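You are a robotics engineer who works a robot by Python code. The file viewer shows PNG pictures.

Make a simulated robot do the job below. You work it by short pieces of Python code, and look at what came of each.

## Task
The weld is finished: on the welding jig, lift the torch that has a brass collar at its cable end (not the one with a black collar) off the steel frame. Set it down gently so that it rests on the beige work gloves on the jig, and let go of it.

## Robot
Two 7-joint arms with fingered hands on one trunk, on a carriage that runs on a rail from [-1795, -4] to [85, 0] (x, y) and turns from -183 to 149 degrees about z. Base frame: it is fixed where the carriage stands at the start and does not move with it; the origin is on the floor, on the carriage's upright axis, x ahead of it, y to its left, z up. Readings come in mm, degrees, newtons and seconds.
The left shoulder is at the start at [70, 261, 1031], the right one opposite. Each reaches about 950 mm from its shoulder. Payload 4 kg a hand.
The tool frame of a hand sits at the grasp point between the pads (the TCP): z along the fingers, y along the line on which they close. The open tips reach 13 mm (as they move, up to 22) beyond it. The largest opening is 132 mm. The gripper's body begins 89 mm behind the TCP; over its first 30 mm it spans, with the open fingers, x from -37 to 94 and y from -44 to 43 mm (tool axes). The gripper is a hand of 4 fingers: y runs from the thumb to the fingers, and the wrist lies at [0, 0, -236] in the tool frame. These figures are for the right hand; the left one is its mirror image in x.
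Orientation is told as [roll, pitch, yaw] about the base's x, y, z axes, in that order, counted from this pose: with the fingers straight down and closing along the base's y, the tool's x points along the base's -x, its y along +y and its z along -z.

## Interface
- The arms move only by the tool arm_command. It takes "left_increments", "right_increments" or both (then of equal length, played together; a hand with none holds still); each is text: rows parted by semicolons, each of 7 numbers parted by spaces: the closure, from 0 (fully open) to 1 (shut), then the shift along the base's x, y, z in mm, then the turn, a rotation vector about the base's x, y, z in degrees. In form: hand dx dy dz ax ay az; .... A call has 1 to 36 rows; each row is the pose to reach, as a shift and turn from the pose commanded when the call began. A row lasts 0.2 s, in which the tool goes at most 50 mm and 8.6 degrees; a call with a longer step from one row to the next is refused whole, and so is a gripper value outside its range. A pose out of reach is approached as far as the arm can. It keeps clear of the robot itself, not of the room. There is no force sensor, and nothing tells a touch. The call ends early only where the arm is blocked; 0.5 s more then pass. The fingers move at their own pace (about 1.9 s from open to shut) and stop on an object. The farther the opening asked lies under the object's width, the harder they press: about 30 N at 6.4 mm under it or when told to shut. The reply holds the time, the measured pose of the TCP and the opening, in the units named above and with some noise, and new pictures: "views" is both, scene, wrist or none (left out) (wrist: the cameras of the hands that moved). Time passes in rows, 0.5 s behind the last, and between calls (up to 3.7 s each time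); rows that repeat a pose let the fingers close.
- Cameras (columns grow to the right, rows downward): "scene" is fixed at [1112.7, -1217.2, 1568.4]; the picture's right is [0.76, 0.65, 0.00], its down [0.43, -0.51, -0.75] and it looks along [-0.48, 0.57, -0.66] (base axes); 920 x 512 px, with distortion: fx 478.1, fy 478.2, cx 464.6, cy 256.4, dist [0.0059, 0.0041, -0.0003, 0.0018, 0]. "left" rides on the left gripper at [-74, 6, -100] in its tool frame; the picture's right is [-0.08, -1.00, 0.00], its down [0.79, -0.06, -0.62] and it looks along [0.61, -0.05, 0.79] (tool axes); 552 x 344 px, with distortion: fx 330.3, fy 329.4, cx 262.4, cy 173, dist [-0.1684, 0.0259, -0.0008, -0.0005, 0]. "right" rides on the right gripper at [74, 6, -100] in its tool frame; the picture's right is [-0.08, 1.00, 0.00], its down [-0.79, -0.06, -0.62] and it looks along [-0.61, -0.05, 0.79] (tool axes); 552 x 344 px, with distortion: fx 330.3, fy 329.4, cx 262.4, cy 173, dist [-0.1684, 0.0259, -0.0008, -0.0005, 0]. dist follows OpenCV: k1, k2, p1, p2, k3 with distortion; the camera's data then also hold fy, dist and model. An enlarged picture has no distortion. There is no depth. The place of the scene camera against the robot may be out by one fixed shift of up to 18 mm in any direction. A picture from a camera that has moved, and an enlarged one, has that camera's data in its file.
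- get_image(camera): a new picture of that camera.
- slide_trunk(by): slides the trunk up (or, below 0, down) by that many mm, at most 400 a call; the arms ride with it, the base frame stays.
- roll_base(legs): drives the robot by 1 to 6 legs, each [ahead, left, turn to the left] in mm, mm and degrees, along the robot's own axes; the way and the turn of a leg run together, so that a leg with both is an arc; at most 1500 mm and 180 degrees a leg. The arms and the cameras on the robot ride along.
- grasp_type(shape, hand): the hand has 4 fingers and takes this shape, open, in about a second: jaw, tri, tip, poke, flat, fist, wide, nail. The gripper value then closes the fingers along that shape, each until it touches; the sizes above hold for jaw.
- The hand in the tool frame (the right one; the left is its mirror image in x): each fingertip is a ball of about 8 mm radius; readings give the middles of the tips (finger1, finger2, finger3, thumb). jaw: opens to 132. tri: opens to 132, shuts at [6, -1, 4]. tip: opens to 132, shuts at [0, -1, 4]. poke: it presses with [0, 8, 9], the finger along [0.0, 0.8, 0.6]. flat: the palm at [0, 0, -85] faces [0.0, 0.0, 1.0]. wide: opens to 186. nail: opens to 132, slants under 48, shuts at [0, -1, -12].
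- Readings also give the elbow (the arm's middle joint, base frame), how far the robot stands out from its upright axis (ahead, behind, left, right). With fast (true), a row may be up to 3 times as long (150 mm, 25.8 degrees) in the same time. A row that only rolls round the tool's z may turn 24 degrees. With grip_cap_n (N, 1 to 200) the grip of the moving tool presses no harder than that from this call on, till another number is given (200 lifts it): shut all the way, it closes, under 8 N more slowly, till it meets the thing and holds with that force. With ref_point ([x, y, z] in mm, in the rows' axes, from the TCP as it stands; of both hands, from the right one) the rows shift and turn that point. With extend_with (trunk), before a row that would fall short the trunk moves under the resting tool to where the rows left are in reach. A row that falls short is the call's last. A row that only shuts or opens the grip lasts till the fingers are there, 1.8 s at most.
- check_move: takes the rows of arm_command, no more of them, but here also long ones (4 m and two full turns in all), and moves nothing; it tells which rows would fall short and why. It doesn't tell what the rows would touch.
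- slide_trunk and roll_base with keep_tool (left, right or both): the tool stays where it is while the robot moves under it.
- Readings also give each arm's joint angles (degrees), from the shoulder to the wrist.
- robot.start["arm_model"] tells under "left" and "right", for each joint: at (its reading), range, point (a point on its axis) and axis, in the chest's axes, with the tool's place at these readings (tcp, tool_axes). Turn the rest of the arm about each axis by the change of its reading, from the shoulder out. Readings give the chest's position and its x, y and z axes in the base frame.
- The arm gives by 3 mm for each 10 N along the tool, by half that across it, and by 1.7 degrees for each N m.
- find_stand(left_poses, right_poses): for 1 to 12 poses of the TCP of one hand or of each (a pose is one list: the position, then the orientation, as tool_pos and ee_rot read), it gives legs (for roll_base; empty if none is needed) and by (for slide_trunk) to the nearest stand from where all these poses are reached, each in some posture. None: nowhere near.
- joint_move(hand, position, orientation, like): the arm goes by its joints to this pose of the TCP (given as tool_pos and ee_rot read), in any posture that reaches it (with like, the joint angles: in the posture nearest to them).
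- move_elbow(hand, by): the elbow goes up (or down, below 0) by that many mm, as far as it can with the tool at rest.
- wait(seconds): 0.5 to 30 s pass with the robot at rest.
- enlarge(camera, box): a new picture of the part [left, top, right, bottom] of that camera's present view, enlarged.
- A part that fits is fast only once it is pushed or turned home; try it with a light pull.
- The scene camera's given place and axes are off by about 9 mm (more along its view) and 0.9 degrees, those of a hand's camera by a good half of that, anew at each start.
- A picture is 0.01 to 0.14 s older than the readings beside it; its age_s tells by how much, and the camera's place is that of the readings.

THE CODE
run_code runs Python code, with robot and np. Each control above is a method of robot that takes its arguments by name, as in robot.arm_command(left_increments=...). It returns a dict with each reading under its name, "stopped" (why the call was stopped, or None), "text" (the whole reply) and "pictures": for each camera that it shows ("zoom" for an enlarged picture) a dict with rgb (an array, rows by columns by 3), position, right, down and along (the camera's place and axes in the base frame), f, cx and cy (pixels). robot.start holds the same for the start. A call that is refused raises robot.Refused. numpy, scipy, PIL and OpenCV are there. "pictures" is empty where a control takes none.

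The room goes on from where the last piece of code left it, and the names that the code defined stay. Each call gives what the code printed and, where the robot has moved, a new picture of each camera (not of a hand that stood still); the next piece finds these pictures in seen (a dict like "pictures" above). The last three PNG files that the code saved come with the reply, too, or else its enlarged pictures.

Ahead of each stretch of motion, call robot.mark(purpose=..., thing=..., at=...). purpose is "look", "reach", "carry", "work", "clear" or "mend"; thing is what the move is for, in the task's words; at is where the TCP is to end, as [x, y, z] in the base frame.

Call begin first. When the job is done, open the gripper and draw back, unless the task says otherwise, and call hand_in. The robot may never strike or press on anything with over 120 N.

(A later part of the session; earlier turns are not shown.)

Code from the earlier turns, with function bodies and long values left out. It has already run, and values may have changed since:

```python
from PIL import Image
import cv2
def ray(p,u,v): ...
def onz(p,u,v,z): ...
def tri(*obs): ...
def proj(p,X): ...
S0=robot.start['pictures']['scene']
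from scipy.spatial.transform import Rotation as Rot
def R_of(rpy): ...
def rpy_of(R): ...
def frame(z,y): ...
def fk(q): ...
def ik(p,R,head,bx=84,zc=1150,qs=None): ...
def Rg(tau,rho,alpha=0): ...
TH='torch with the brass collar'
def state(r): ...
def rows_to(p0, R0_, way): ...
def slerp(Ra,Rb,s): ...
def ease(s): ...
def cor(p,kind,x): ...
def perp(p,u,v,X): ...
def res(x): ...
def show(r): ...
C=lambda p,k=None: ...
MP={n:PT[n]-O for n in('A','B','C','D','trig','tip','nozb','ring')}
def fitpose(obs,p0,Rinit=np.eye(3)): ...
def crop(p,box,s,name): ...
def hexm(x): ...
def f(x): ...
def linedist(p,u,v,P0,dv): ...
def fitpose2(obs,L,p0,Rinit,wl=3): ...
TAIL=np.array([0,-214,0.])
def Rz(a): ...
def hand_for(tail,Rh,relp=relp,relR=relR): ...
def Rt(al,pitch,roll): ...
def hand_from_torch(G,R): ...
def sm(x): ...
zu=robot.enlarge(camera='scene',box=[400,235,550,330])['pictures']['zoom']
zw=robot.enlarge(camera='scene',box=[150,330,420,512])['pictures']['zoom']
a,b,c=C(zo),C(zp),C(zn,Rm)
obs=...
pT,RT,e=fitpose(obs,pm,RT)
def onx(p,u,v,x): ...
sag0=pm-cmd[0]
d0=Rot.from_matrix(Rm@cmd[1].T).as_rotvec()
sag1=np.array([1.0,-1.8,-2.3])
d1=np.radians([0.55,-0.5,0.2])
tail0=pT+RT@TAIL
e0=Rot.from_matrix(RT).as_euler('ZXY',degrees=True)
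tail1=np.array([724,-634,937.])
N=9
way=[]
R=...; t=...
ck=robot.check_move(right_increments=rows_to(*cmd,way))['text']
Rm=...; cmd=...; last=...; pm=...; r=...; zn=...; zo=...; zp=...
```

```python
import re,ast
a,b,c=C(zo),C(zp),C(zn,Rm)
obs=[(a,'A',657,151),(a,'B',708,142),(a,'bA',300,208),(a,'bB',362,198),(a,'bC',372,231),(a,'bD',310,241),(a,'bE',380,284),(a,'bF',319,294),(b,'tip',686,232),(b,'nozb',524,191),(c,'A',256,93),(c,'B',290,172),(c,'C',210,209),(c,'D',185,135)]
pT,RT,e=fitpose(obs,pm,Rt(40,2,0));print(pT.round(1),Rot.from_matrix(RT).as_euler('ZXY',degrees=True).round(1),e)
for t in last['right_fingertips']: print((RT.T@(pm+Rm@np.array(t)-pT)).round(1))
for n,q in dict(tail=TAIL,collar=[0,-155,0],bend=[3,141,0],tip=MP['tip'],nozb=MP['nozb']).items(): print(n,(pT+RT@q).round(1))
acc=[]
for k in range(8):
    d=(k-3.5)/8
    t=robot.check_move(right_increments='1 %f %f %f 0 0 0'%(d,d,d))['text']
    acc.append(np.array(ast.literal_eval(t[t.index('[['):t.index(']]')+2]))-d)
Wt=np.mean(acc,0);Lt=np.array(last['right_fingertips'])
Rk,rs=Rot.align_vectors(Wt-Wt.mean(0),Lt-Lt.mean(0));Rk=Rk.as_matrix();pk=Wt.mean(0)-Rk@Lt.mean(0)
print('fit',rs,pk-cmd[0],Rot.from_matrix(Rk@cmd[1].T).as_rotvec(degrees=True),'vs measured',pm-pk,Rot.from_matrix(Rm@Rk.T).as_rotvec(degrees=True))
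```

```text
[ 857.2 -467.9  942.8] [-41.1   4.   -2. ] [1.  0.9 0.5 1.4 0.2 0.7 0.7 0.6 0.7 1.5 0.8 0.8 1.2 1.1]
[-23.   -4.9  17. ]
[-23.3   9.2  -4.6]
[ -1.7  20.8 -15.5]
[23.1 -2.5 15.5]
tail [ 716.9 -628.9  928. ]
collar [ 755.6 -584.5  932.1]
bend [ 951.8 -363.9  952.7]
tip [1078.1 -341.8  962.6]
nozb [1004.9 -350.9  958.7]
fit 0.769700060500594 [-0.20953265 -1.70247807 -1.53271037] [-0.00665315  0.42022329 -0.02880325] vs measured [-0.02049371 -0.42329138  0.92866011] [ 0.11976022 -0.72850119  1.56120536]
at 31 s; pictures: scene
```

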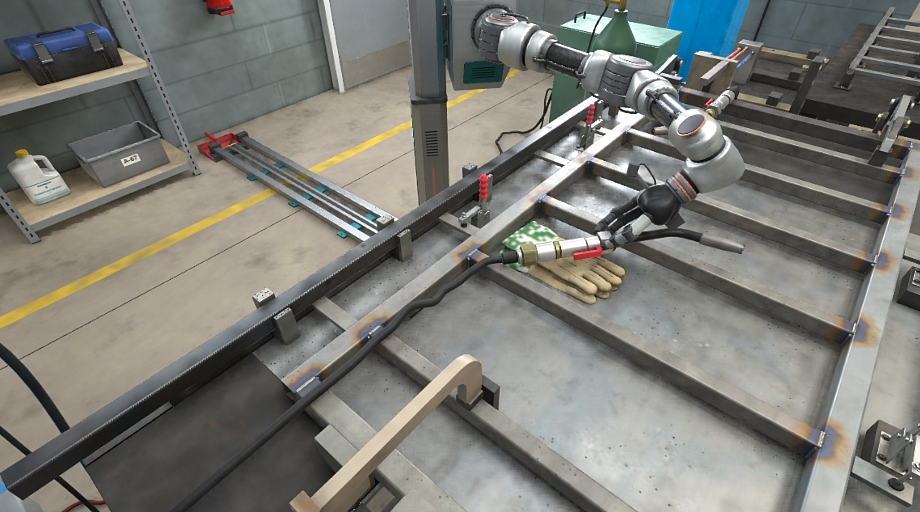

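```python
tail0=pT+RT@TAIL
nh=np.array([np.cos(np.radians(41)),-np.sin(np.radians(41)),0])
way=[]
for s in (0.15,0.42,0.7,0.9,1.0):
    M=Rot.from_rotvec(nh*np.radians(-5.0*s)).as_matrix()
    way.append((1.0,tail0+M@(cmd[0]-tail0)+np.array([0,0,-1.0*s]),M@cmd[1]))
ck=robot.check_move(right_increments=rows_to(*cmd,way))['text'];print(ck)
if ck.startswith('every row'):
    robot.mark(purpose='mend',thing=TH,at=list(way[-1][1].round(0)))
    r=robot.arm_command(right_increments=rows_to(*cmd,way),views='both');last=r
    cmd=(way[-1][1].copy(),way[-1][2].copy());show(r);print(r['chest axes'])
    pm,Rm=state(last)
    print('sag',pm-cmd[0],Rot.from_matrix(Rm@cmd[1].T).as_rotvec(degrees=True))
    zn=robot.enlarge(camera='right',box=[130,20,410,270])['pictures']['zoom']
    zo=robot.enlarge(camera='scene',box=[470,200,640,310])['pictures']['zoom']
    zp=robot.enlarge(camera='scene',box=[590,190,780,320])['pictures']['zoom']
```

```text
every row is in reach
right fingertips at the last pose, as now bent (base frame): [[837.0, -454.0, 938.0], [847.0, -444.0, 916.0], [870.0, -451.0, 906.0], [873.0, -484.0, 939.0]]
stopped None
right_tool_pos [863.6, -465.1, 932.2]
right_ee_rot [-32.9, 44.7, 6.5]
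right_gripper_width 30.2
right_fingertips [[23.3, 18.2, 4.4], [0.6, 30.2, 6.4], [-23.3, 18.2, 3.5], [-0.1, -21.6, 2.7]]
right_joint angles [79.5, 46.4, 85.5, 44.8, 50.4, 90.7, 25.2]
chest position [83.7, -0.4, 1154.2]
tips [array([ 836.2, -455.2,  938.9]), array([ 845.5, -445.1,  917.1]), array([ 869.6, -451. ,  906.7]), array([ 872.5, -483.8,  938.9])]
[[0.6696, 0.7427, -0.0002], [-0.7427, 0.6696, 0.0006], [0.0005, -0.0002, 1.0]]
sag [-0.74076861 -1.87345857 -1.00214594] [ 0.37565689 -0.05784225  1.48369867]
at 32 s; pictures: scene, right, 130_zoom.png, 131_zoom.png, 132_zoom.png
```

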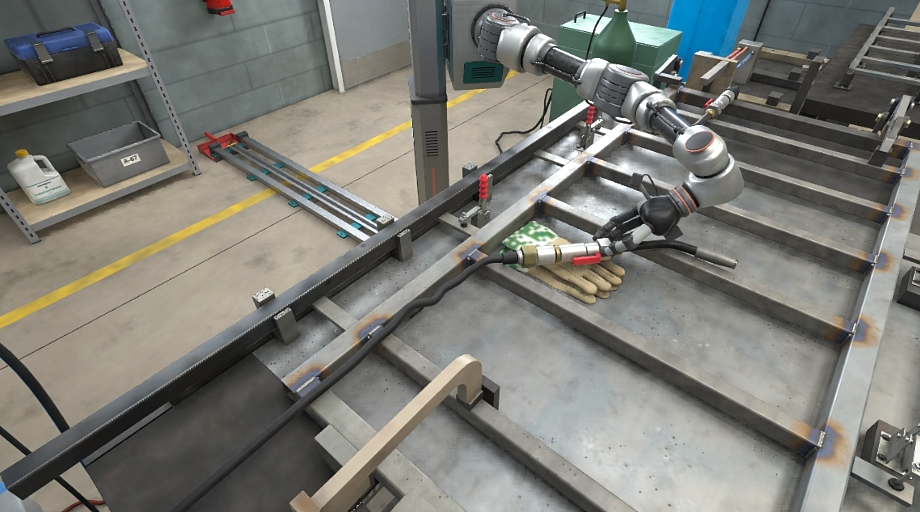

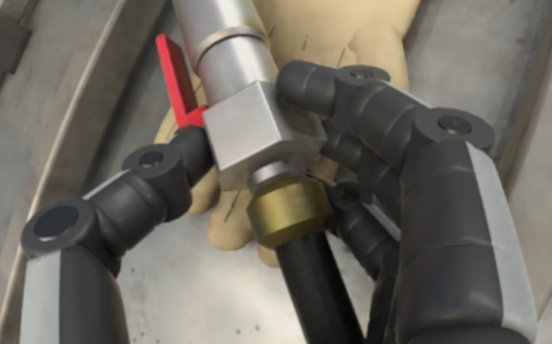

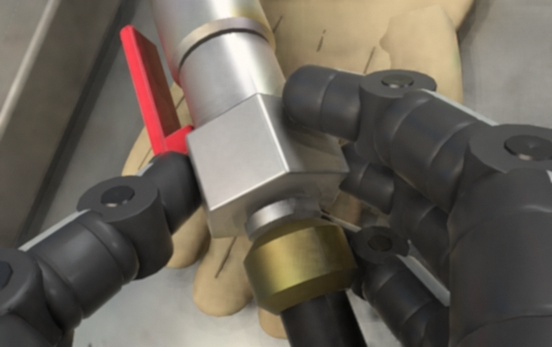

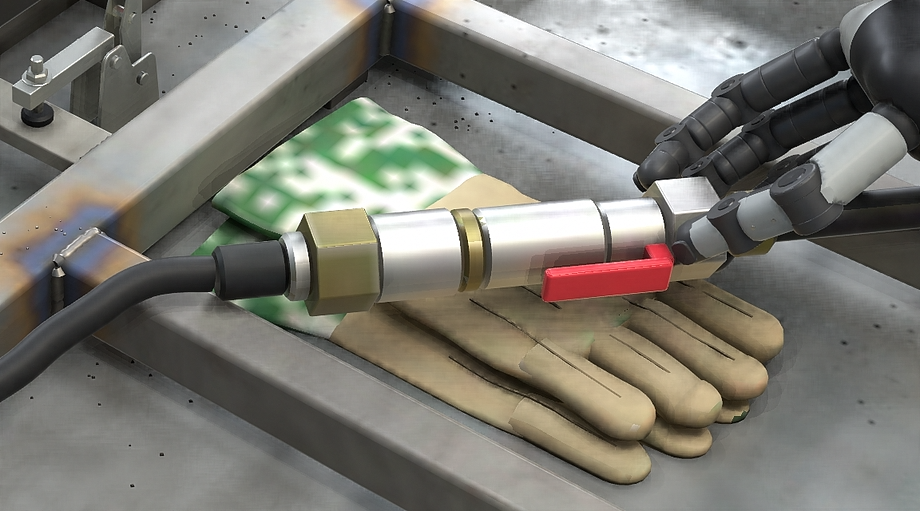

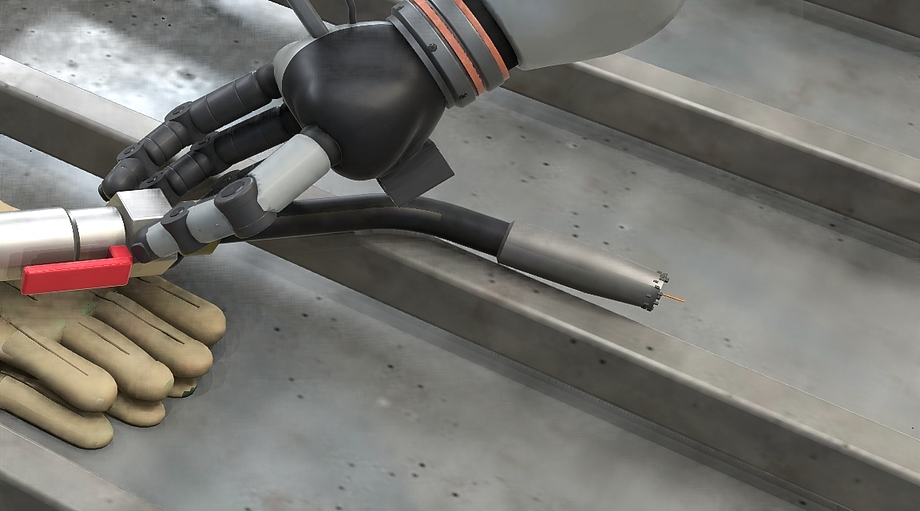

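```python
robot.mark(purpose='mend',thing=TH,at=list(cmd[0].round(0)))
way=[(0.76,cmd[0],cmd[1]),(0.68,cmd[0],cmd[1]),(0.52,cmd[0],cmd[1])]
r=robot.arm_command(right_increments=rows_to(*cmd,way),views='both');last=r
show(r);print(r['chest axes'])
pm,Rm=state(last)
print('sag',pm-cmd[0],Rot.from_matrix(Rm@cmd[1].T).as_rotvec(degrees=True))
zn=robot.enlarge(camera='right',box=[130,20,410,270])['pictures']['zoom']
zo=robot.enlarge(camera='scene',box=[470,200,640,310])['pictures']['zoom']
zp=robot.enlarge(camera='scene',box=[590,190,780,320])['pictures']['zoom']
```

```text
stopped None
right_tool_pos [862.7, -464.7, 935.5]
right_ee_rot [-33.5, 44.3, 5.6]
right_gripper_width 62.4
right_fingertips [[23.2, 38.6, 4.9], [-0.4, 40.2, 4.7], [-22.8, 35.5, 4.6], [-0.1, -41.0, 3.5]]
right_joint angles [79.6, 46.6, 85.2, 44.4, 50.5, 91.0, 25.9]
chest position [81.3, 0.2, 1154.1]
tips [array([ 825.6, -438.7,  933.5]), array([ 841.8, -435.7,  916.5]), array([ 860. , -437.8,  902.8]), array([ 880. , -499.3,  949.5])]
[[0.6697, 0.7426, 0.0003], [-0.7426, 0.6697, -0.0008], [-0.0008, 0.0003, 1.0]]
sag [-1.64076861 -1.47345857  2.29785406] [-0.01371136 -0.49728527  1.00588408]
at 34 s; pictures: scene, right, 135_zoom.png, 136_zoom.png, 137_zoom.png
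```

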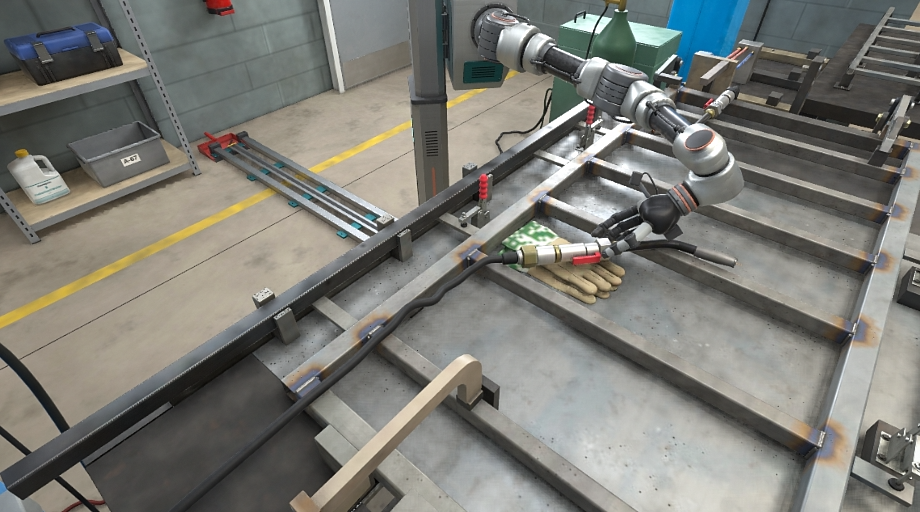

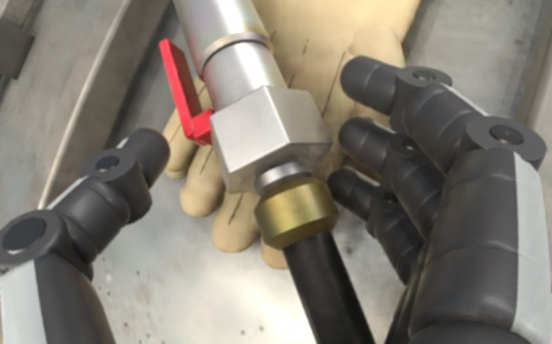

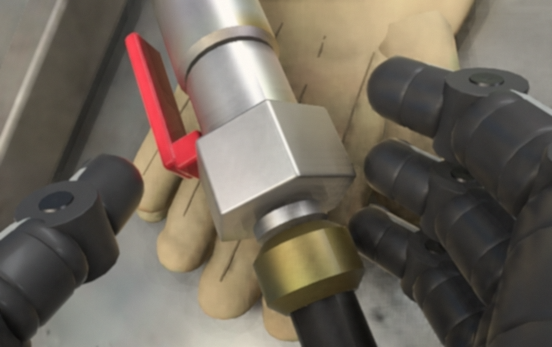

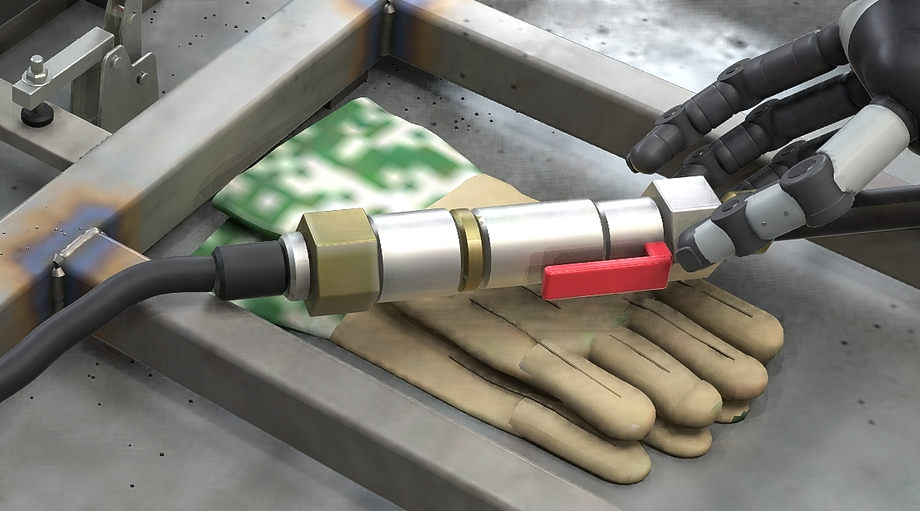

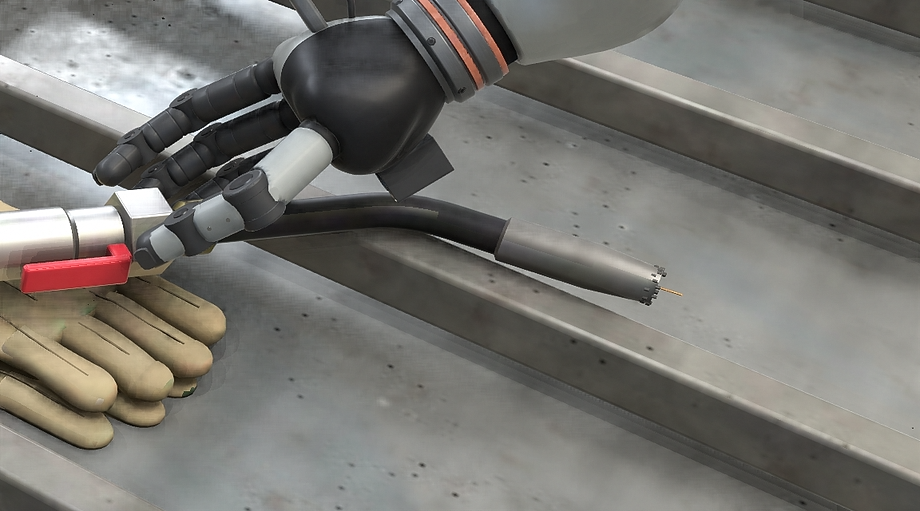

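```python
a,b,c=C(zo),C(zp),C(zn,Rm)
obs=[(a,'A',653,181),(a,'B',704,177),(a,'bA',302,213),(a,'bB',364,208),(a,'bC',374,240),(a,'bD',312,246),(a,'bE',378,292),(a,'bF',317,298),(b,'tip',655,286),(b,'nozb',503,240),(c,'A',267,100),(c,'B',298,176),(c,'C',221,211),(c,'D',197,140)]
pT,RT,e=fitpose(obs,pm,Rt(40,0,0));eT=Rot.from_matrix(RT).as_euler('ZXY',degrees=True);print(pT.round(1),eT.round(1),e)
for t in last['right_fingertips']: print((RT.T@(pm+Rm@np.array(t)-pT)).round(1))
for n,q in dict(tail=TAIL,collar=[0,-155,0],bend=[3,141,0],tip=MP['tip'],nozb=MP['nozb']).items(): print(n,(pT+RT@q).round(1))
uu=RT[:,1];nn=RT[:,0];up=np.array([0,0,1.])
RG2=Rz(eT[0])@Rg(13,0)
pG2=pT+RT@np.array([-0.7,-90,0])+(5.0-4.6)*RG2[:,2]+0.7*RG2[:,1]
print(pG2,rpy_of(RG2),ik(pG2,RG2,47.9,bx=84,zc=1155,qs=np.array(last['right_joint angles'])))
from scipy.interpolate import CubicSpline
key=np.array([cmd[0],cmd[0]+7*uu-2*nn+10*up,cmd[0]+12*uu-8*nn+30*up,cmd[0]-5*uu-8*nn+58*up,pG2-62*RG2[:,2]+8*uu,pG2-30*RG2[:,2],pG2])
kt=[0,2,4,6.5,11,14,17]
sp=CubicSpline(kt,key,bc_type='clamped')
way=[(0.5,sp(i),slerp(cmd[1],RG2,sm((i-3.5)/9))) for i in range(1,18)]
tipsL=np.array([[23,41,5],[0,41,5],[-23,41,5],[0,-42,4.]])
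def clear_torch(P):
    q=RT.T@(P-pT);s=q[1];rr=np.hypot(q[0],q[2]);best=99
    for s0,s1,r_ in [(-214,-176,14),(-169,-142,23),(-142,-38,19),(-38,-11.5,17),(-11.5,11.5,23),(22,38,14.5),(11,140,9.5)]:
        best=min(best,np.hypot(max(0,s0-s,s-s1),max(0,rr-r_)))
    best=min(best,np.linalg.norm([max(0,17-q[0],q[0]-31),max(0,-72-s,s+16),max(0,abs(q[2])-9)]))
    return best-8
for c_,p,R in way: print(p.round(0),[round(clear_torch(p+R@t)) for t in tipsL])
print(robot.check_move(right_increments=rows_to(*cmd,way))['text'])
```

```text
[ 856.4 -466.   923.1] [-40.9  -1.1  -3.4] [0.9 1.3 0.5 1.3 0.5 1.3 0.1 0.6 1.5 1.1 0.5 0.5 0.6 0.5]
[-40.4   0.3  12.9]
[-31.2  13.5  -4.4]
[-16.9  24.1 -18.8]
[ 41.1 -10.2  23.9]
tail [ 716.2 -627.6  927.2]
collar [ 754.8 -583.1  926. ]
bend [ 951.1 -361.5  920.6]
tip [1077.5 -338.6  923.6]
nozb [1004.3 -348.   923.4]
[ 796.31367469 -533.13275969  924.36550444] [ 0.         13.         49.05349471] (array([104.,  52.,  89.,  78.,  69.,  74., -38.]), 0.0, 627.0, array([ 690., -184., 1206.]))
[ 866. -461.  936.] [14, 4, 7, 13]
[ 867. -457.  943.] [17, 7, 4, 20]
[ 868. -452.  952.] [24, 13, 3, 25]
[ 866. -449.  962.] [32, 19, 7, 31]
[ 863. -451.  975.] [41, 25, 14, 41]
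[ 858. -457.  986.] [50, 33, 22, 49]
[ 851. -467.  994.] [56, 40, 25, 55]
[ 841. -480.  997.] [61, 44, 31, 59]
[ 830. -494.  996.] [59, 49, 35, 55]
[ 819. -507.  991.] [54, 46, 39, 48]
[ 811. -517.  985.] [47, 42, 36, 40]
[ 806. -523.  976.] [40, 36, 32, 31]
[ 803. -526.  966.] [32, 29, 26, 22]
[ 801. -528.  954.] [24, 22, 20, 14]
[ 799. -530.  940.] [18, 17, 16, 11]
[ 797. -532.  929.] [16, 15, 16, 12]
[ 796. -533.  924.] [15, 16, 17, 13]
every row is in reach
right fingertips at the last pose, as now bent (base frame): [[751.0, -527.0, 923.0], [765.0, -510.0, 918.0], [782.0, -495.0, 914.0], [827.0, -562.0, 919.0]]
at 34 s; pictures: scene
```

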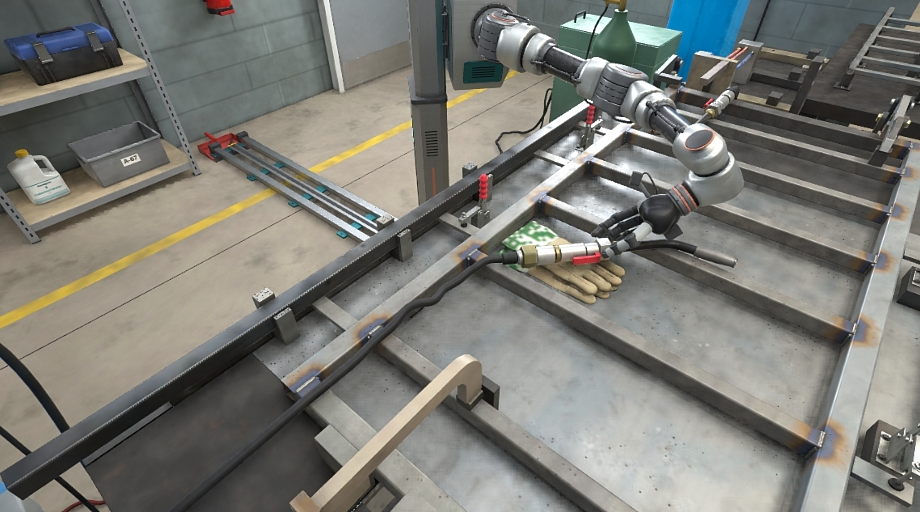

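```python
pG2c=pG2+np.array([0.2,1.2,0.3])
key=np.array([cmd[0],cmd[0]+5*uu-3*nn+11*up,cmd[0]+11*uu-10*nn+31*up,cmd[0]-5*uu-9*nn+58*up,pG2c-62*RG2[:,2]+6*uu,pG2c-30*RG2[:,2],pG2c])
sp=CubicSpline(kt,key,bc_type='clamped')
way=[(0.5 if i<13 else 0.55,sp(i),slerp(cmd[1],RG2,sm((i-3.5)/9))) for i in range(1,18)]
print([min(round(clear_torch(p+R@t)) for t in tipsL) for c_,p,R in way])
robot.mark(purpose='mend',thing=TH,at=list(pG2.round(0)))
r=robot.arm_command(right_increments=rows_to(*cmd,way),views='both');last=r
cmd=(way[-1][1].copy(),way[-1][2].copy());show(r);print(r['chest axes'])
pm,Rm=state(last)
print('sag',pm-cmd[0],Rot.from_matrix(Rm@cmd[1].T).as_rotvec(degrees=True))
for t in last['right_fingertips']: print((RT.T@(pm+Rm@np.array(t)-pT)).round(1))
zn=robot.enlarge(camera='right',box=[100,20,440,300])['pictures']['zoom']
zo=robot.enlarge(camera='scene',box=[470,200,640,310])['pictures']['zoom']
```

```text
[3, 4, 5, 9, 16, 23, 26, 31, 35, 39, 37, 31, 22, 13, 9, 11, 12]
stopped None
right_tool_pos [796.5, -533.4, 922.5]
right_ee_rot [-0.4, 12.2, 49.4]
right_gripper_width 58.7
right_fingertips [[23.5, 37.9, 4.5], [-0.3, 37.9, 6.4], [-22.8, 38.1, 4.5], [0.9, -38.9, 2.9]]
right_joint angles [117.6, 52.4, 89.2, 77.8, 58.4, 65.6, -35.2]
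chest position [83.5, -1.2, 1154.9]
tips [array([ 752.1, -527. ,  922.8]), array([ 767. , -509.6,  915.9]), array([ 781.4, -492.5,  913. ]), array([ 825.1, -559.8,  920.1])]
[[0.6697, 0.7426, 0.0], [-0.7426, 0.6697, 0.0001], [0.0, -0.0001, 1.0]]
sag [-0.01367469 -1.46724031 -2.16550444] [ 0.35090061 -0.81808058  0.43375632]
[-3.890e+01 -1.143e+02 -1.000e-01]
[-39.4 -91.3  -6.6]
[-39.9 -68.9  -9. ]
[ 37.5 -91.3  -6.9]
at 39 s; pictures: scene, right, 142_zoom.png, 143_zoom.png
```

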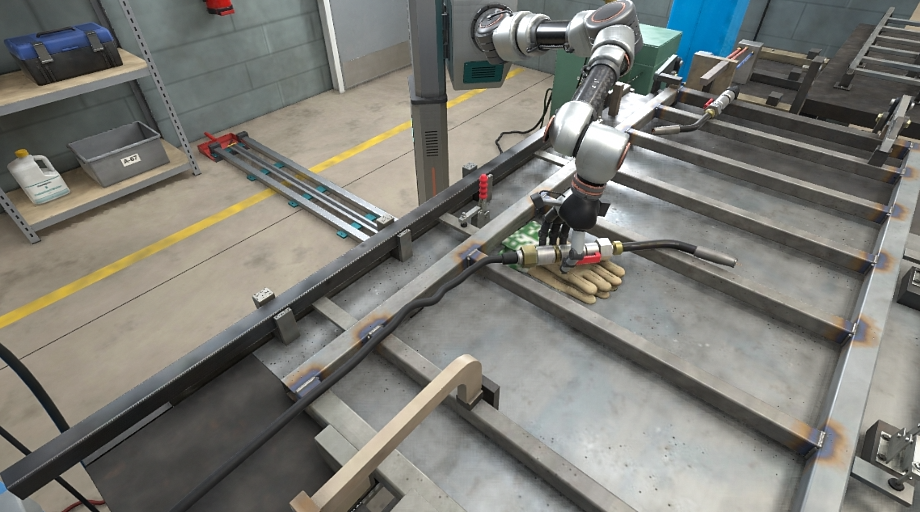

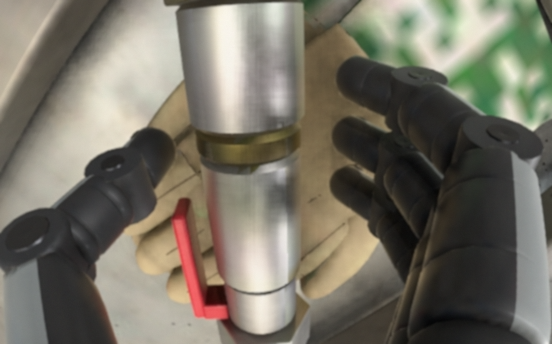

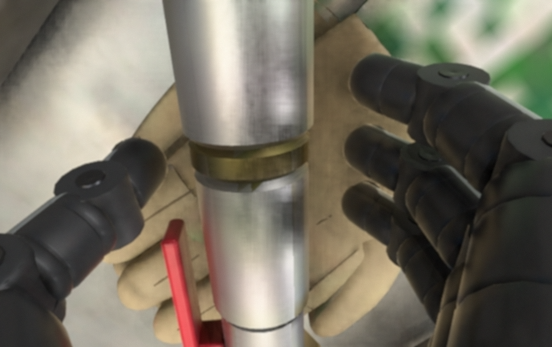

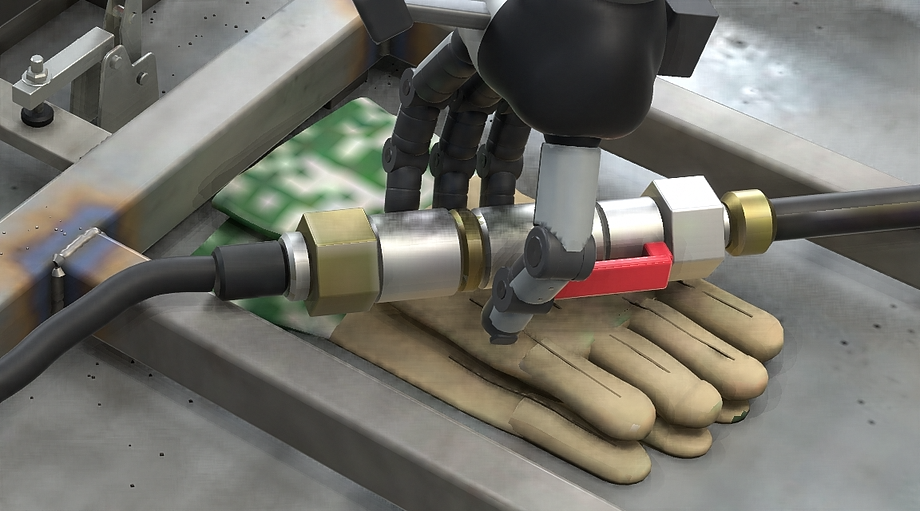

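```python
robot.mark(purpose='mend',thing=TH,at=list(pG2.round(0)))
r=robot.arm_command(right_increments=rows_to(*cmd,[(1.0,cmd[0],cmd[1])]),views='wrist');show(r)
Image.fromarray(r['pictures']['right']['rgb']).save('closed.png')
print([ (RT.T@(state(r)[0]+state(r)[1]@np.array(t)-pT)).round(1) for t in r['right_fingertips']])
if 26<r['right_gripper_width']<42:
    robot.mark(purpose='carry',thing=TH,at=[796,-531,950])
    way=[(1.0,cmd[0]+np.array([0,2*s,28*s]),cmd[1]) for s in (0.1,0.32,0.6,0.86,1.0)]
    r=robot.arm_command(right_increments=rows_to(*cmd,way),views='both');last=r
    cmd=(way[-1][1].copy(),way[-1][2].copy());show(r);print(r['chest axes'])
    pm,Rm=state(last)
    print('sag',pm-cmd[0],Rot.from_matrix(Rm@cmd[1].T).as_rotvec(degrees=True))
    zo=robot.enlarge(camera='scene',box=[470,190,640,300])['pictures']['zoom']
    zp=robot.enlarge(camera='scene',box=[590,190,780,320])['pictures']['zoom']
    Image.fromarray(zo['rgb']).save('zo.png');Image.fromarray(zp['rgb']).save('zp.png')
```

```text
stopped None
right_tool_pos [796.4, -533.5, 922.3]
right_ee_rot [-0.4, 12.2, 49.4]
right_gripper_width 29.4
right_fingertips [[23.1, 24.1, 5.1], [-0.4, 21.0, 4.9], [-22.6, 17.5, 5.4], [-0.2, -28.1, 4.0]]
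right_joint angles [117.6, 52.4, 89.2, 77.9, 58.4, 65.6, -35.2]
chest position [83.5, -1.3, 1154.9]
tips [array([ 762.7, -535.8,  922. ]), array([ 780. , -520.4,  917.3]), array([ 796.8, -506.3,  912.1]), array([ 817.4, -552.3,  918.5])]
[array([ -25.2, -114.1,   -1.7]), array([-22.5, -91. ,  -6.2]), array([-19.4, -69.3, -11.1]), array([ 26.6, -90.6,  -7.9])]
stopped None
right_tool_pos [796.9, -533.8, 949.6]
right_ee_rot [-0.2, 12.6, 49.9]
right_gripper_width 27.1
right_fingertips [[23.2, 19.9, 3.9], [0.1, 18.5, 5.4], [-23.0, 17.0, 5.8], [-0.5, -24.4, 2.8]]
right_joint angles [119.0, 51.0, 85.4, 77.7, 57.7, 68.6, -35.8]
chest position [84.2, -1.9, 1154.1]
tips [array([ 766.5, -539. ,  950.8]), array([ 781.9, -522.9,  944.3]), array([ 797.5, -506.7,  938.9]), array([ 815.5, -549.6,  946.8])]
[[0.6697, 0.7426, 0.0002], [-0.7426, 0.6697, 0.0016], [0.0011, -0.0012, 1.0]]
sag [ 0.38632531 -3.86724031 -3.06550444] [ 0.1773362  -0.40815724  0.89081082]
at 42 s; pictures: scene, right, closed.png, zo.png, zp.png
```

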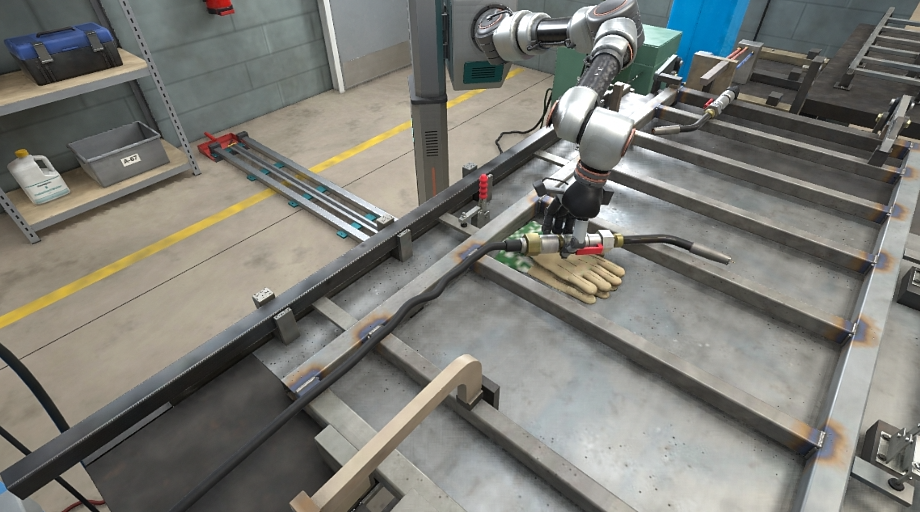

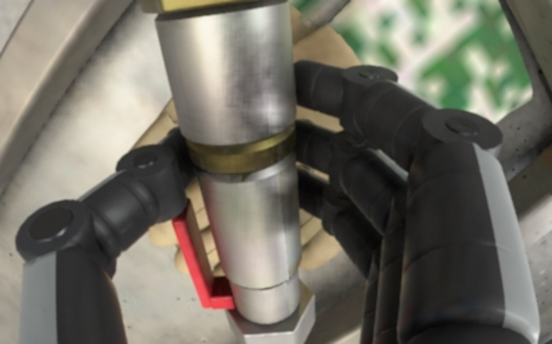

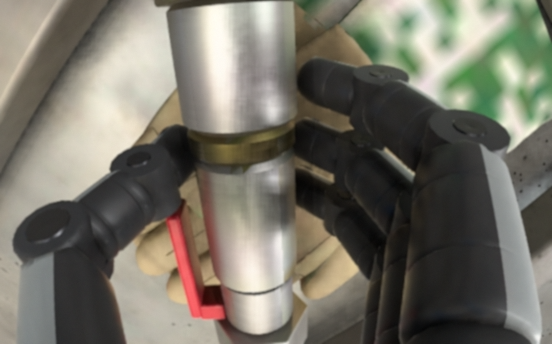

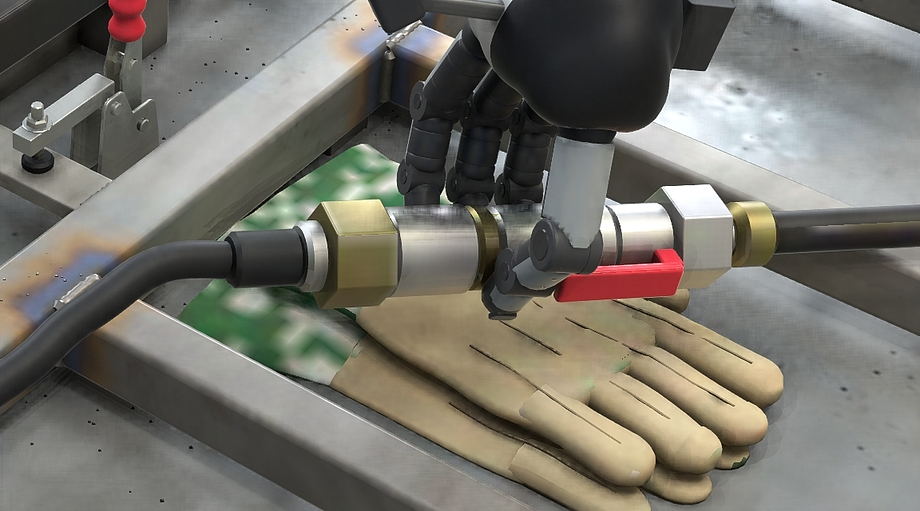

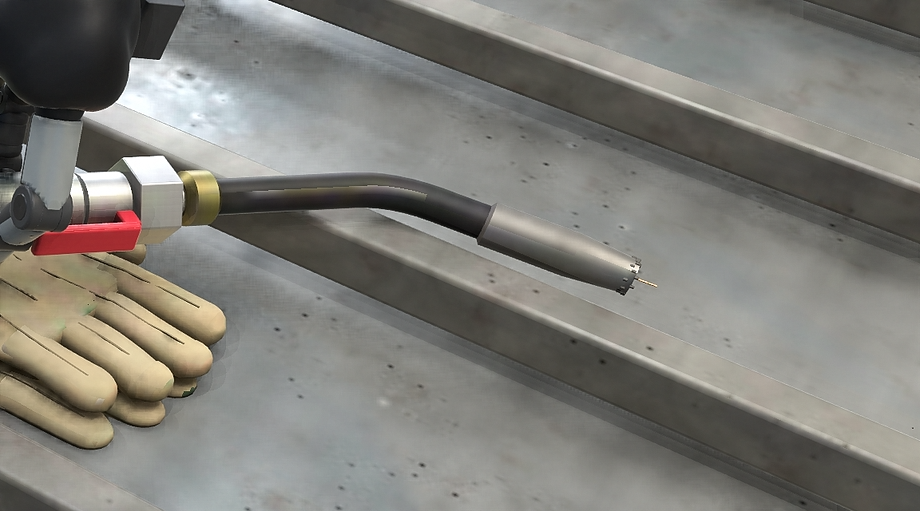

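```python
RH=r['pictures']['right']
z_a=robot.enlarge(camera='right',box=[130,0,330,125])['pictures']['zoom']
z_b=robot.enlarge(camera='right',box=[150,219,350,344])['pictures']['zoom']
a,b=C(zo),C(zp)
obs=[(a,'A',662,186),(a,'B',711,184),(a,'C',732,216),(a,'D',682,218),(a,'bA',320,202),(a,'bB',380,199),(a,'bC',396,232),(a,'bD',335,235),(a,'bE',397,285),(a,'bF',337,289),(b,'tip',634,277),(b,'nozb',487,225)]
pT2,RT2,e=fitpose(obs,pT+[0,0,20],RT);print(pT2.round(1),Rot.from_matrix(RT2).as_euler('ZXY',degrees=True).round(1),e)
```

```text
[ 853.6 -463.2  942.1] [-37.3  -7.3  -0.9] [0.5 1.1 0.3 0.8 0.1 0.6 0.4 1.  0.4 0.2 0.9 1.5]
at 42 s; pictures: 150_zoom.png, 151_zoom.png
```

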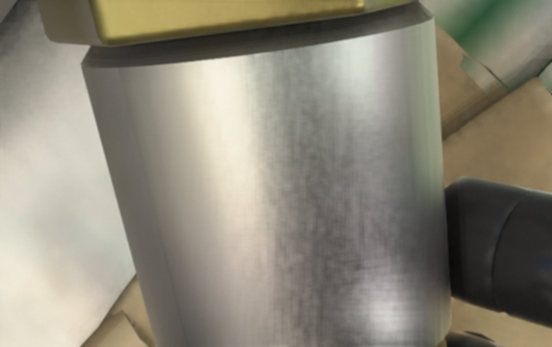

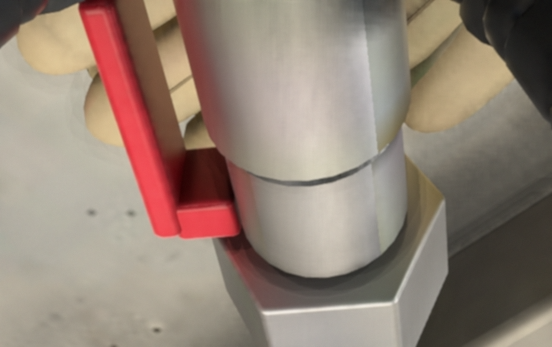

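```python
ca,cb=C(z_a,Rm),C(z_b,Rm)
obs2=obs+[(cb,'A',395,303),(cb,'D',263,312),(cb,'trig',158,234)]
L=[(ca,(86+437)/2,70),(ca,(152+450)/2,320),(cb,(186+410)/2,50)]
pT,RT,e=fitpose2(obs2,L,pT2,RT2,1.5);eT=Rot.from_matrix(RT).as_euler('ZXY',degrees=True);print(pT.round(1),eT.round(1),e)
for t in last['right_fingertips']: print((RT.T@(pm+Rm@np.array(t)-pT)).round(1))
for n,q in dict(tail=TAIL,collar=[0,-155,0],bend=[3,141,0],tip=MP['tip'],nozb=MP['nozb']).items(): print(n,(pT+RT@q).round(1))
relp=Rm.T@(pT-pm);relR=Rm.T@RT
```

```text
[ 853.8 -463.9  942.5] [-37.2  -7.4  -0.8] 1.4
[ -24.1 -112.7   -5.9]
[-21.7 -90.   -9.5]
[-19.1 -67.1 -12. ]
[ 21.3 -91.3  -7.7]
tail [ 725.4 -632.9  969.9]
collar [ 760.8 -586.3  962.4]
bend [ 940.8 -354.3  924.4]
tip [1065.2 -323.9  912.9]
nozb [ 993.  -337.6  920.9]
at 42 s; pictures: none, as the robot has not moved
```

```python
def torch_path(keys,kt,N=None):
    # keys: rows of tail xyz, alpha, pitch, roll
    sp=CubicSpline(kt,np.array(keys,float),bc_type='clamped');out=[]
    sag=pm-cmd[0];dR=Rm@cmd[1].T
    for i in range(1,int(kt[-1])+1):
        k=sp(i);R=Rt(*k[3:]);p,Rh=hand_from_torch(k[:3]-R@TAIL,R)
        out.append((1.0,p-sag,dR.T@Rh))
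    return out
def now_key():
    e=Rot.from_matrix(RT).as_euler('ZXY',degrees=True);return [*(pT+RT@TAIL),-e[0],e[1],e[2]]
def go(way,views='both'):
    global last,cmd,pm,Rm
    ck=robot.check_move(right_increments=rows_to(*cmd,way))['text']
    assert ck.startswith('every row'),ck
    r=robot.arm_command(right_increments=rows_to(*cmd,way),views=views);last=r
    cmd=(way[-1][1].copy(),way[-1][2].copy());show(r);print(r['chest axes'])
    pm,Rm=state(last)
    print('sag',(pm-cmd[0]).round(1),Rot.from_matrix(Rm@cmd[1].T).as_rotvec(degrees=True).round(2))
    return r
def overlay(p,name,pt_,R_):
    im=p['rgb'].copy();q=C(p)
    for n in MP:
        u,v=proj(q,pt_+R_@MP[n]);cv2.circle(im,(int(round(u)),int(round(v))),3,(0,255,255),1)
    Image.fromarray(im).save(name)
robot.mark(purpose='carry',thing=TH,at=[795,-490,912])
way=torch_path([now_key(),[722,-627,965,37.5,-2.5,0],[710,-590,958,39,1.5,0]],[0,3,7])
r=go(way)
pTp,RTp=pm+Rm@relp,Rm@relR
zo=robot.enlarge(camera='scene',box=[470,170,770,290])['pictures']['zoom'];overlay(zo,'zo.png',pTp,RTp)
```

```text
stopped None
right_tool_pos [785.3, -493.5, 956.0]
right_ee_rot [1.1, 3.8, 49.3]
right_gripper_width 25.8
right_fingertips [[23.0, 15.1, 3.6], [-0.4, 15.7, 5.3], [-23.1, 17.6, 6.2], [-0.9, -22.7, 1.3]]
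right_joint angles [126.2, 46.8, 84.4, 87.2, 59.8, 69.1, -40.5]
chest position [83.7, -2.8, 1154.4]
tips [array([ 758.7, -501.2,  954.2]), array([ 773.4, -483.1,  951. ]), array([ 786.6, -464.8,  948.6]), array([ 803. , -507.7,  954.2])]
[[0.6698, 0.7425, 0.0009], [-0.7425, 0.6698, 0.0022], [0.001, -0.0021, 1.0]]
sag [ 0.2 -5.5 -3.9] [ 0.18 -0.37  1.93]
at 44 s; pictures: scene, right, zo.png
```

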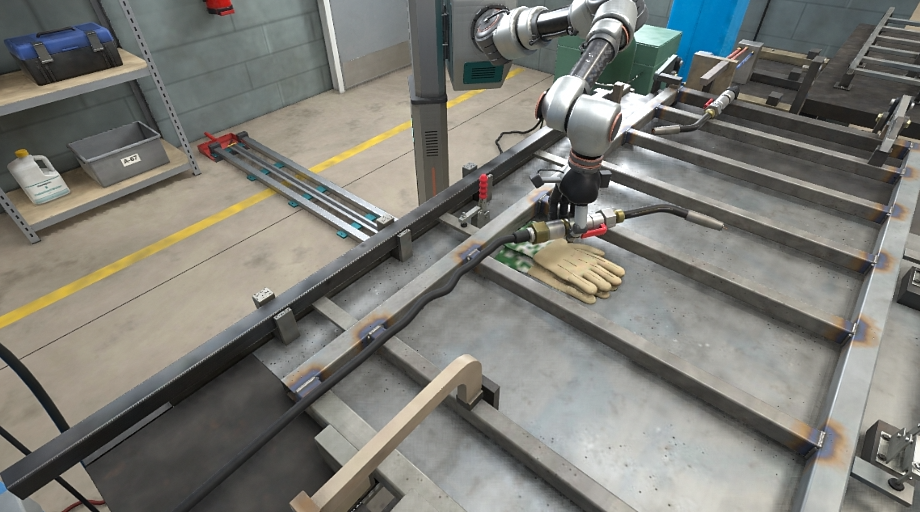

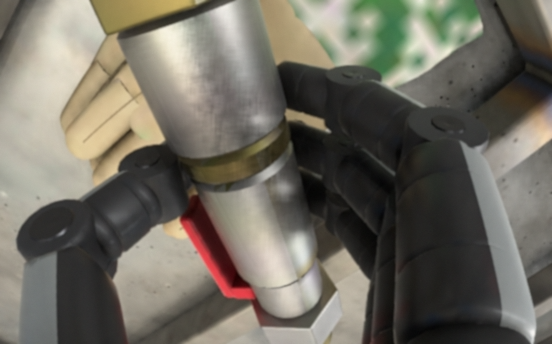

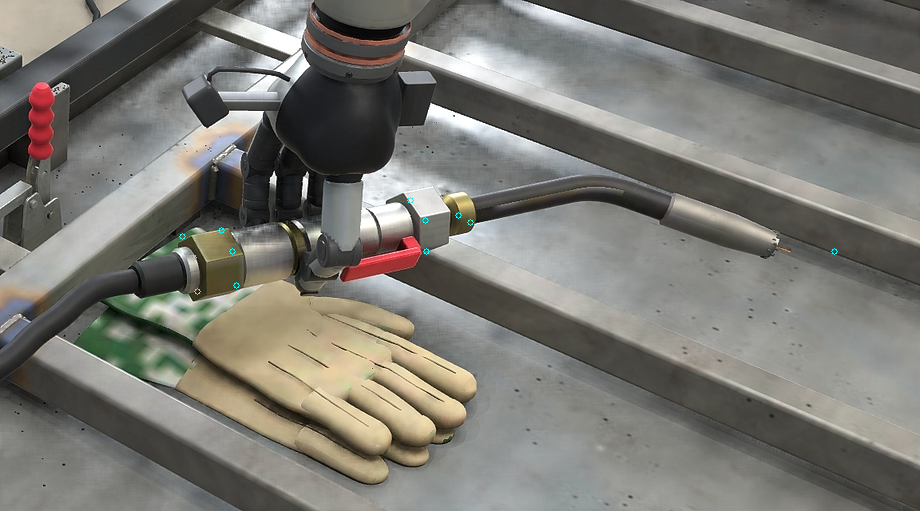

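```python
zo=robot.enlarge(camera='scene',box=[490,180,640,270])['pictures']['zoom']
zp=robot.enlarge(camera='scene',box=[600,170,750,260])['pictures']['zoom']
z_b=robot.enlarge(camera='right',box=[170,219,370,344])['pictures']['zoom']
z_a=robot.enlarge(camera='right',box=[80,0,300,137])['pictures']['zoom']
Image.fromarray(zo['rgb']).save('zo.png');Image.fromarray(zp['rgb']).save('zp.png')
Image.fromarray(np.vstack([z_a['rgb'],z_b['rgb']])).save('zab.png');print(z_a['rgb'].shape)
```

```text
(347, 552, 3)
at 44 s; pictures: zo.png, zp.png, zab.png
```

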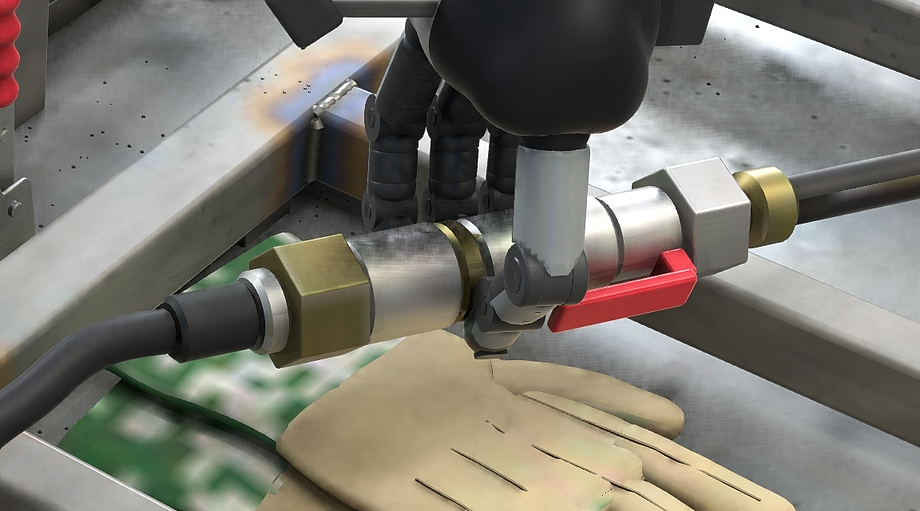

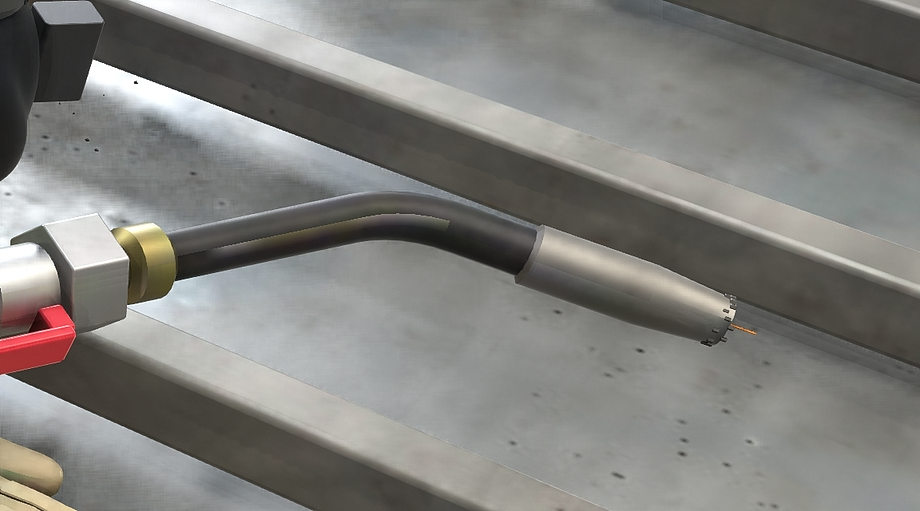

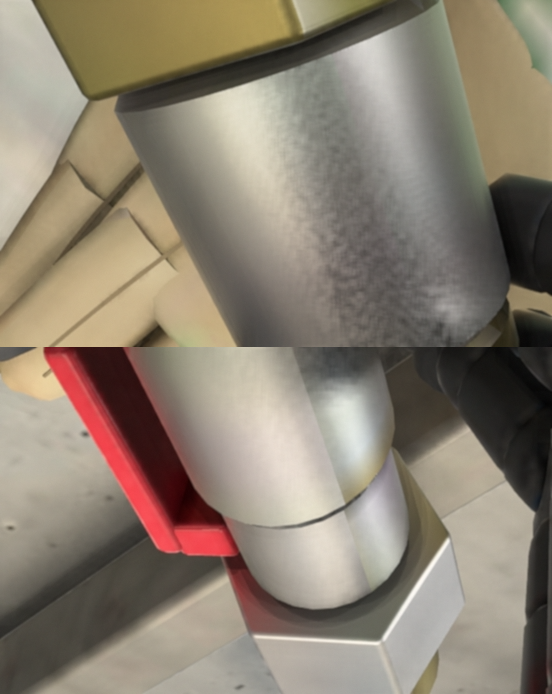

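```python
a,b=C(zo),C(zp);ca,cb=C(z_a,Rm),C(z_b,Rm)
obs=[(a,'A',664,167),(a,'B',718,157),(a,'C',750,200),(a,'D',696,211),(a,'bA',276,249),(a,'bB',343,234),(a,'bC',370,282),(a,'bD',303,297),(a,'bE',369,342),(a,'bF',302,358),(b,'tip',721,321),(b,'nozb',530,256),(cb,'A',383,640-347),(cb,'D',253,636-347),(ca,'bB',299,36),(ca,'bC',88,98)]
pT,RT,e=fitpose(obs,pTp,Rt(30,0,5));eT=Rot.from_matrix(RT).as_euler('ZXY',degrees=True);print(pT.round(1),eT.round(1),e)
for t in last['right_fingertips']: print((RT.T@(pm+Rm@np.array(t)-pT)).round(1))
for n,q in dict(tail=TAIL,collar=[0,-155,0],bend=[3,141,0],tip=MP['tip'],nozb=MP['nozb']).items(): print(n,(pT+RT@q).round(1))
relp=Rm.T@(pT-pm);relR=Rm.T@RT
zu=robot.enlarge(camera='scene',box=[150,220,560,512])['pictures']['zoom']
```

```text
[ 830.8 -417.8  961.2] [-29.   -2.7  12.9] [0.2 0.1 0.6 0.9 0.6 0.2 0.3 0.4 0.5 0.6 0.6 1.8 0.4 1.1 0.3 0.1]
[ -19.4 -107.4  -16.8]
[-15.  -84.3 -18. ]
[-12.  -61.8 -18.7]
[ 21.3 -91.6  -6.8]
tail [ 727.3 -604.9  971.3]
collar [ 755.8 -553.3  968.5]
bend [ 901.5 -296.   953.9]
tip [1018.3 -247.4  931.4]
nozb [ 950.4 -272.   946.5]
at 44 s; pictures: 160_zoom.png
```

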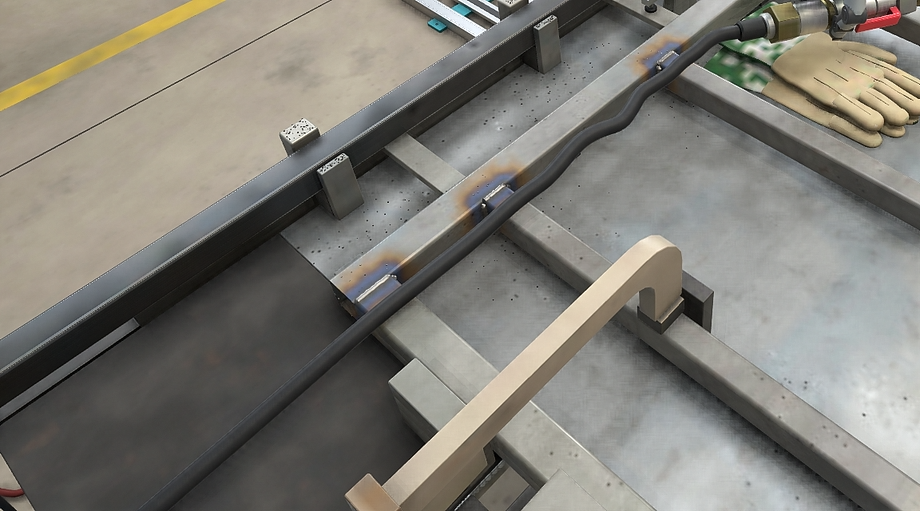

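```python
print('other torch tip',onz(C(S0),657,131,935).round(0))
robot.mark(purpose='mend',thing=TH,at=[755,-470,962])
way=torch_path([now_key(),[720,-600,970,22,-1,9],[714,-589,968,18,0,6]],[0,4,8])
r=go(way)
pTp,RTp=pm+Rm@relp,Rm@relR
print('tail if no slip',(pTp+RTp@TAIL).round(1))
zo=robot.enlarge(camera='scene',box=[470,160,730,280])['pictures']['zoom'];overlay(zo,'zo.png',pTp,RTp)
```

```text
other torch tip [734.  80. 935.]
stopped None
right_tool_pos [751.2, -467.5, 959.2]
right_ee_rot [-5.2, -0.4, 59.7]
right_gripper_width 25.7
right_fingertips [[23.0, 15.1, 3.6], [0.2, 16.0, 4.9], [-23.1, 17.6, 6.2], [-0.9, -22.7, 1.3]]
right_joint angles [134.7, 39.6, 84.1, 105.6, 66.5, 57.4, -63.6]
chest position [83.5, -2.5, 1154.4]
tips [array([ 726.9, -479.9,  954.1]), array([ 737.7, -459.8,  952.9]), array([ 748.2, -438.9,  951.6]), array([ 771.3, -478.2,  960. ])]
[[0.6697, 0.7426, 0.0008], [-0.7426, 0.6697, 0.0019], [0.0009, -0.0018, 1.0]]
sag [ 0.3 -4.6 -3. ] [ 0.26 -0.54  1.41]
tail if no slip [ 713.  -587.8  968.6]
at 46 s; pictures: scene, right, zo.png
```

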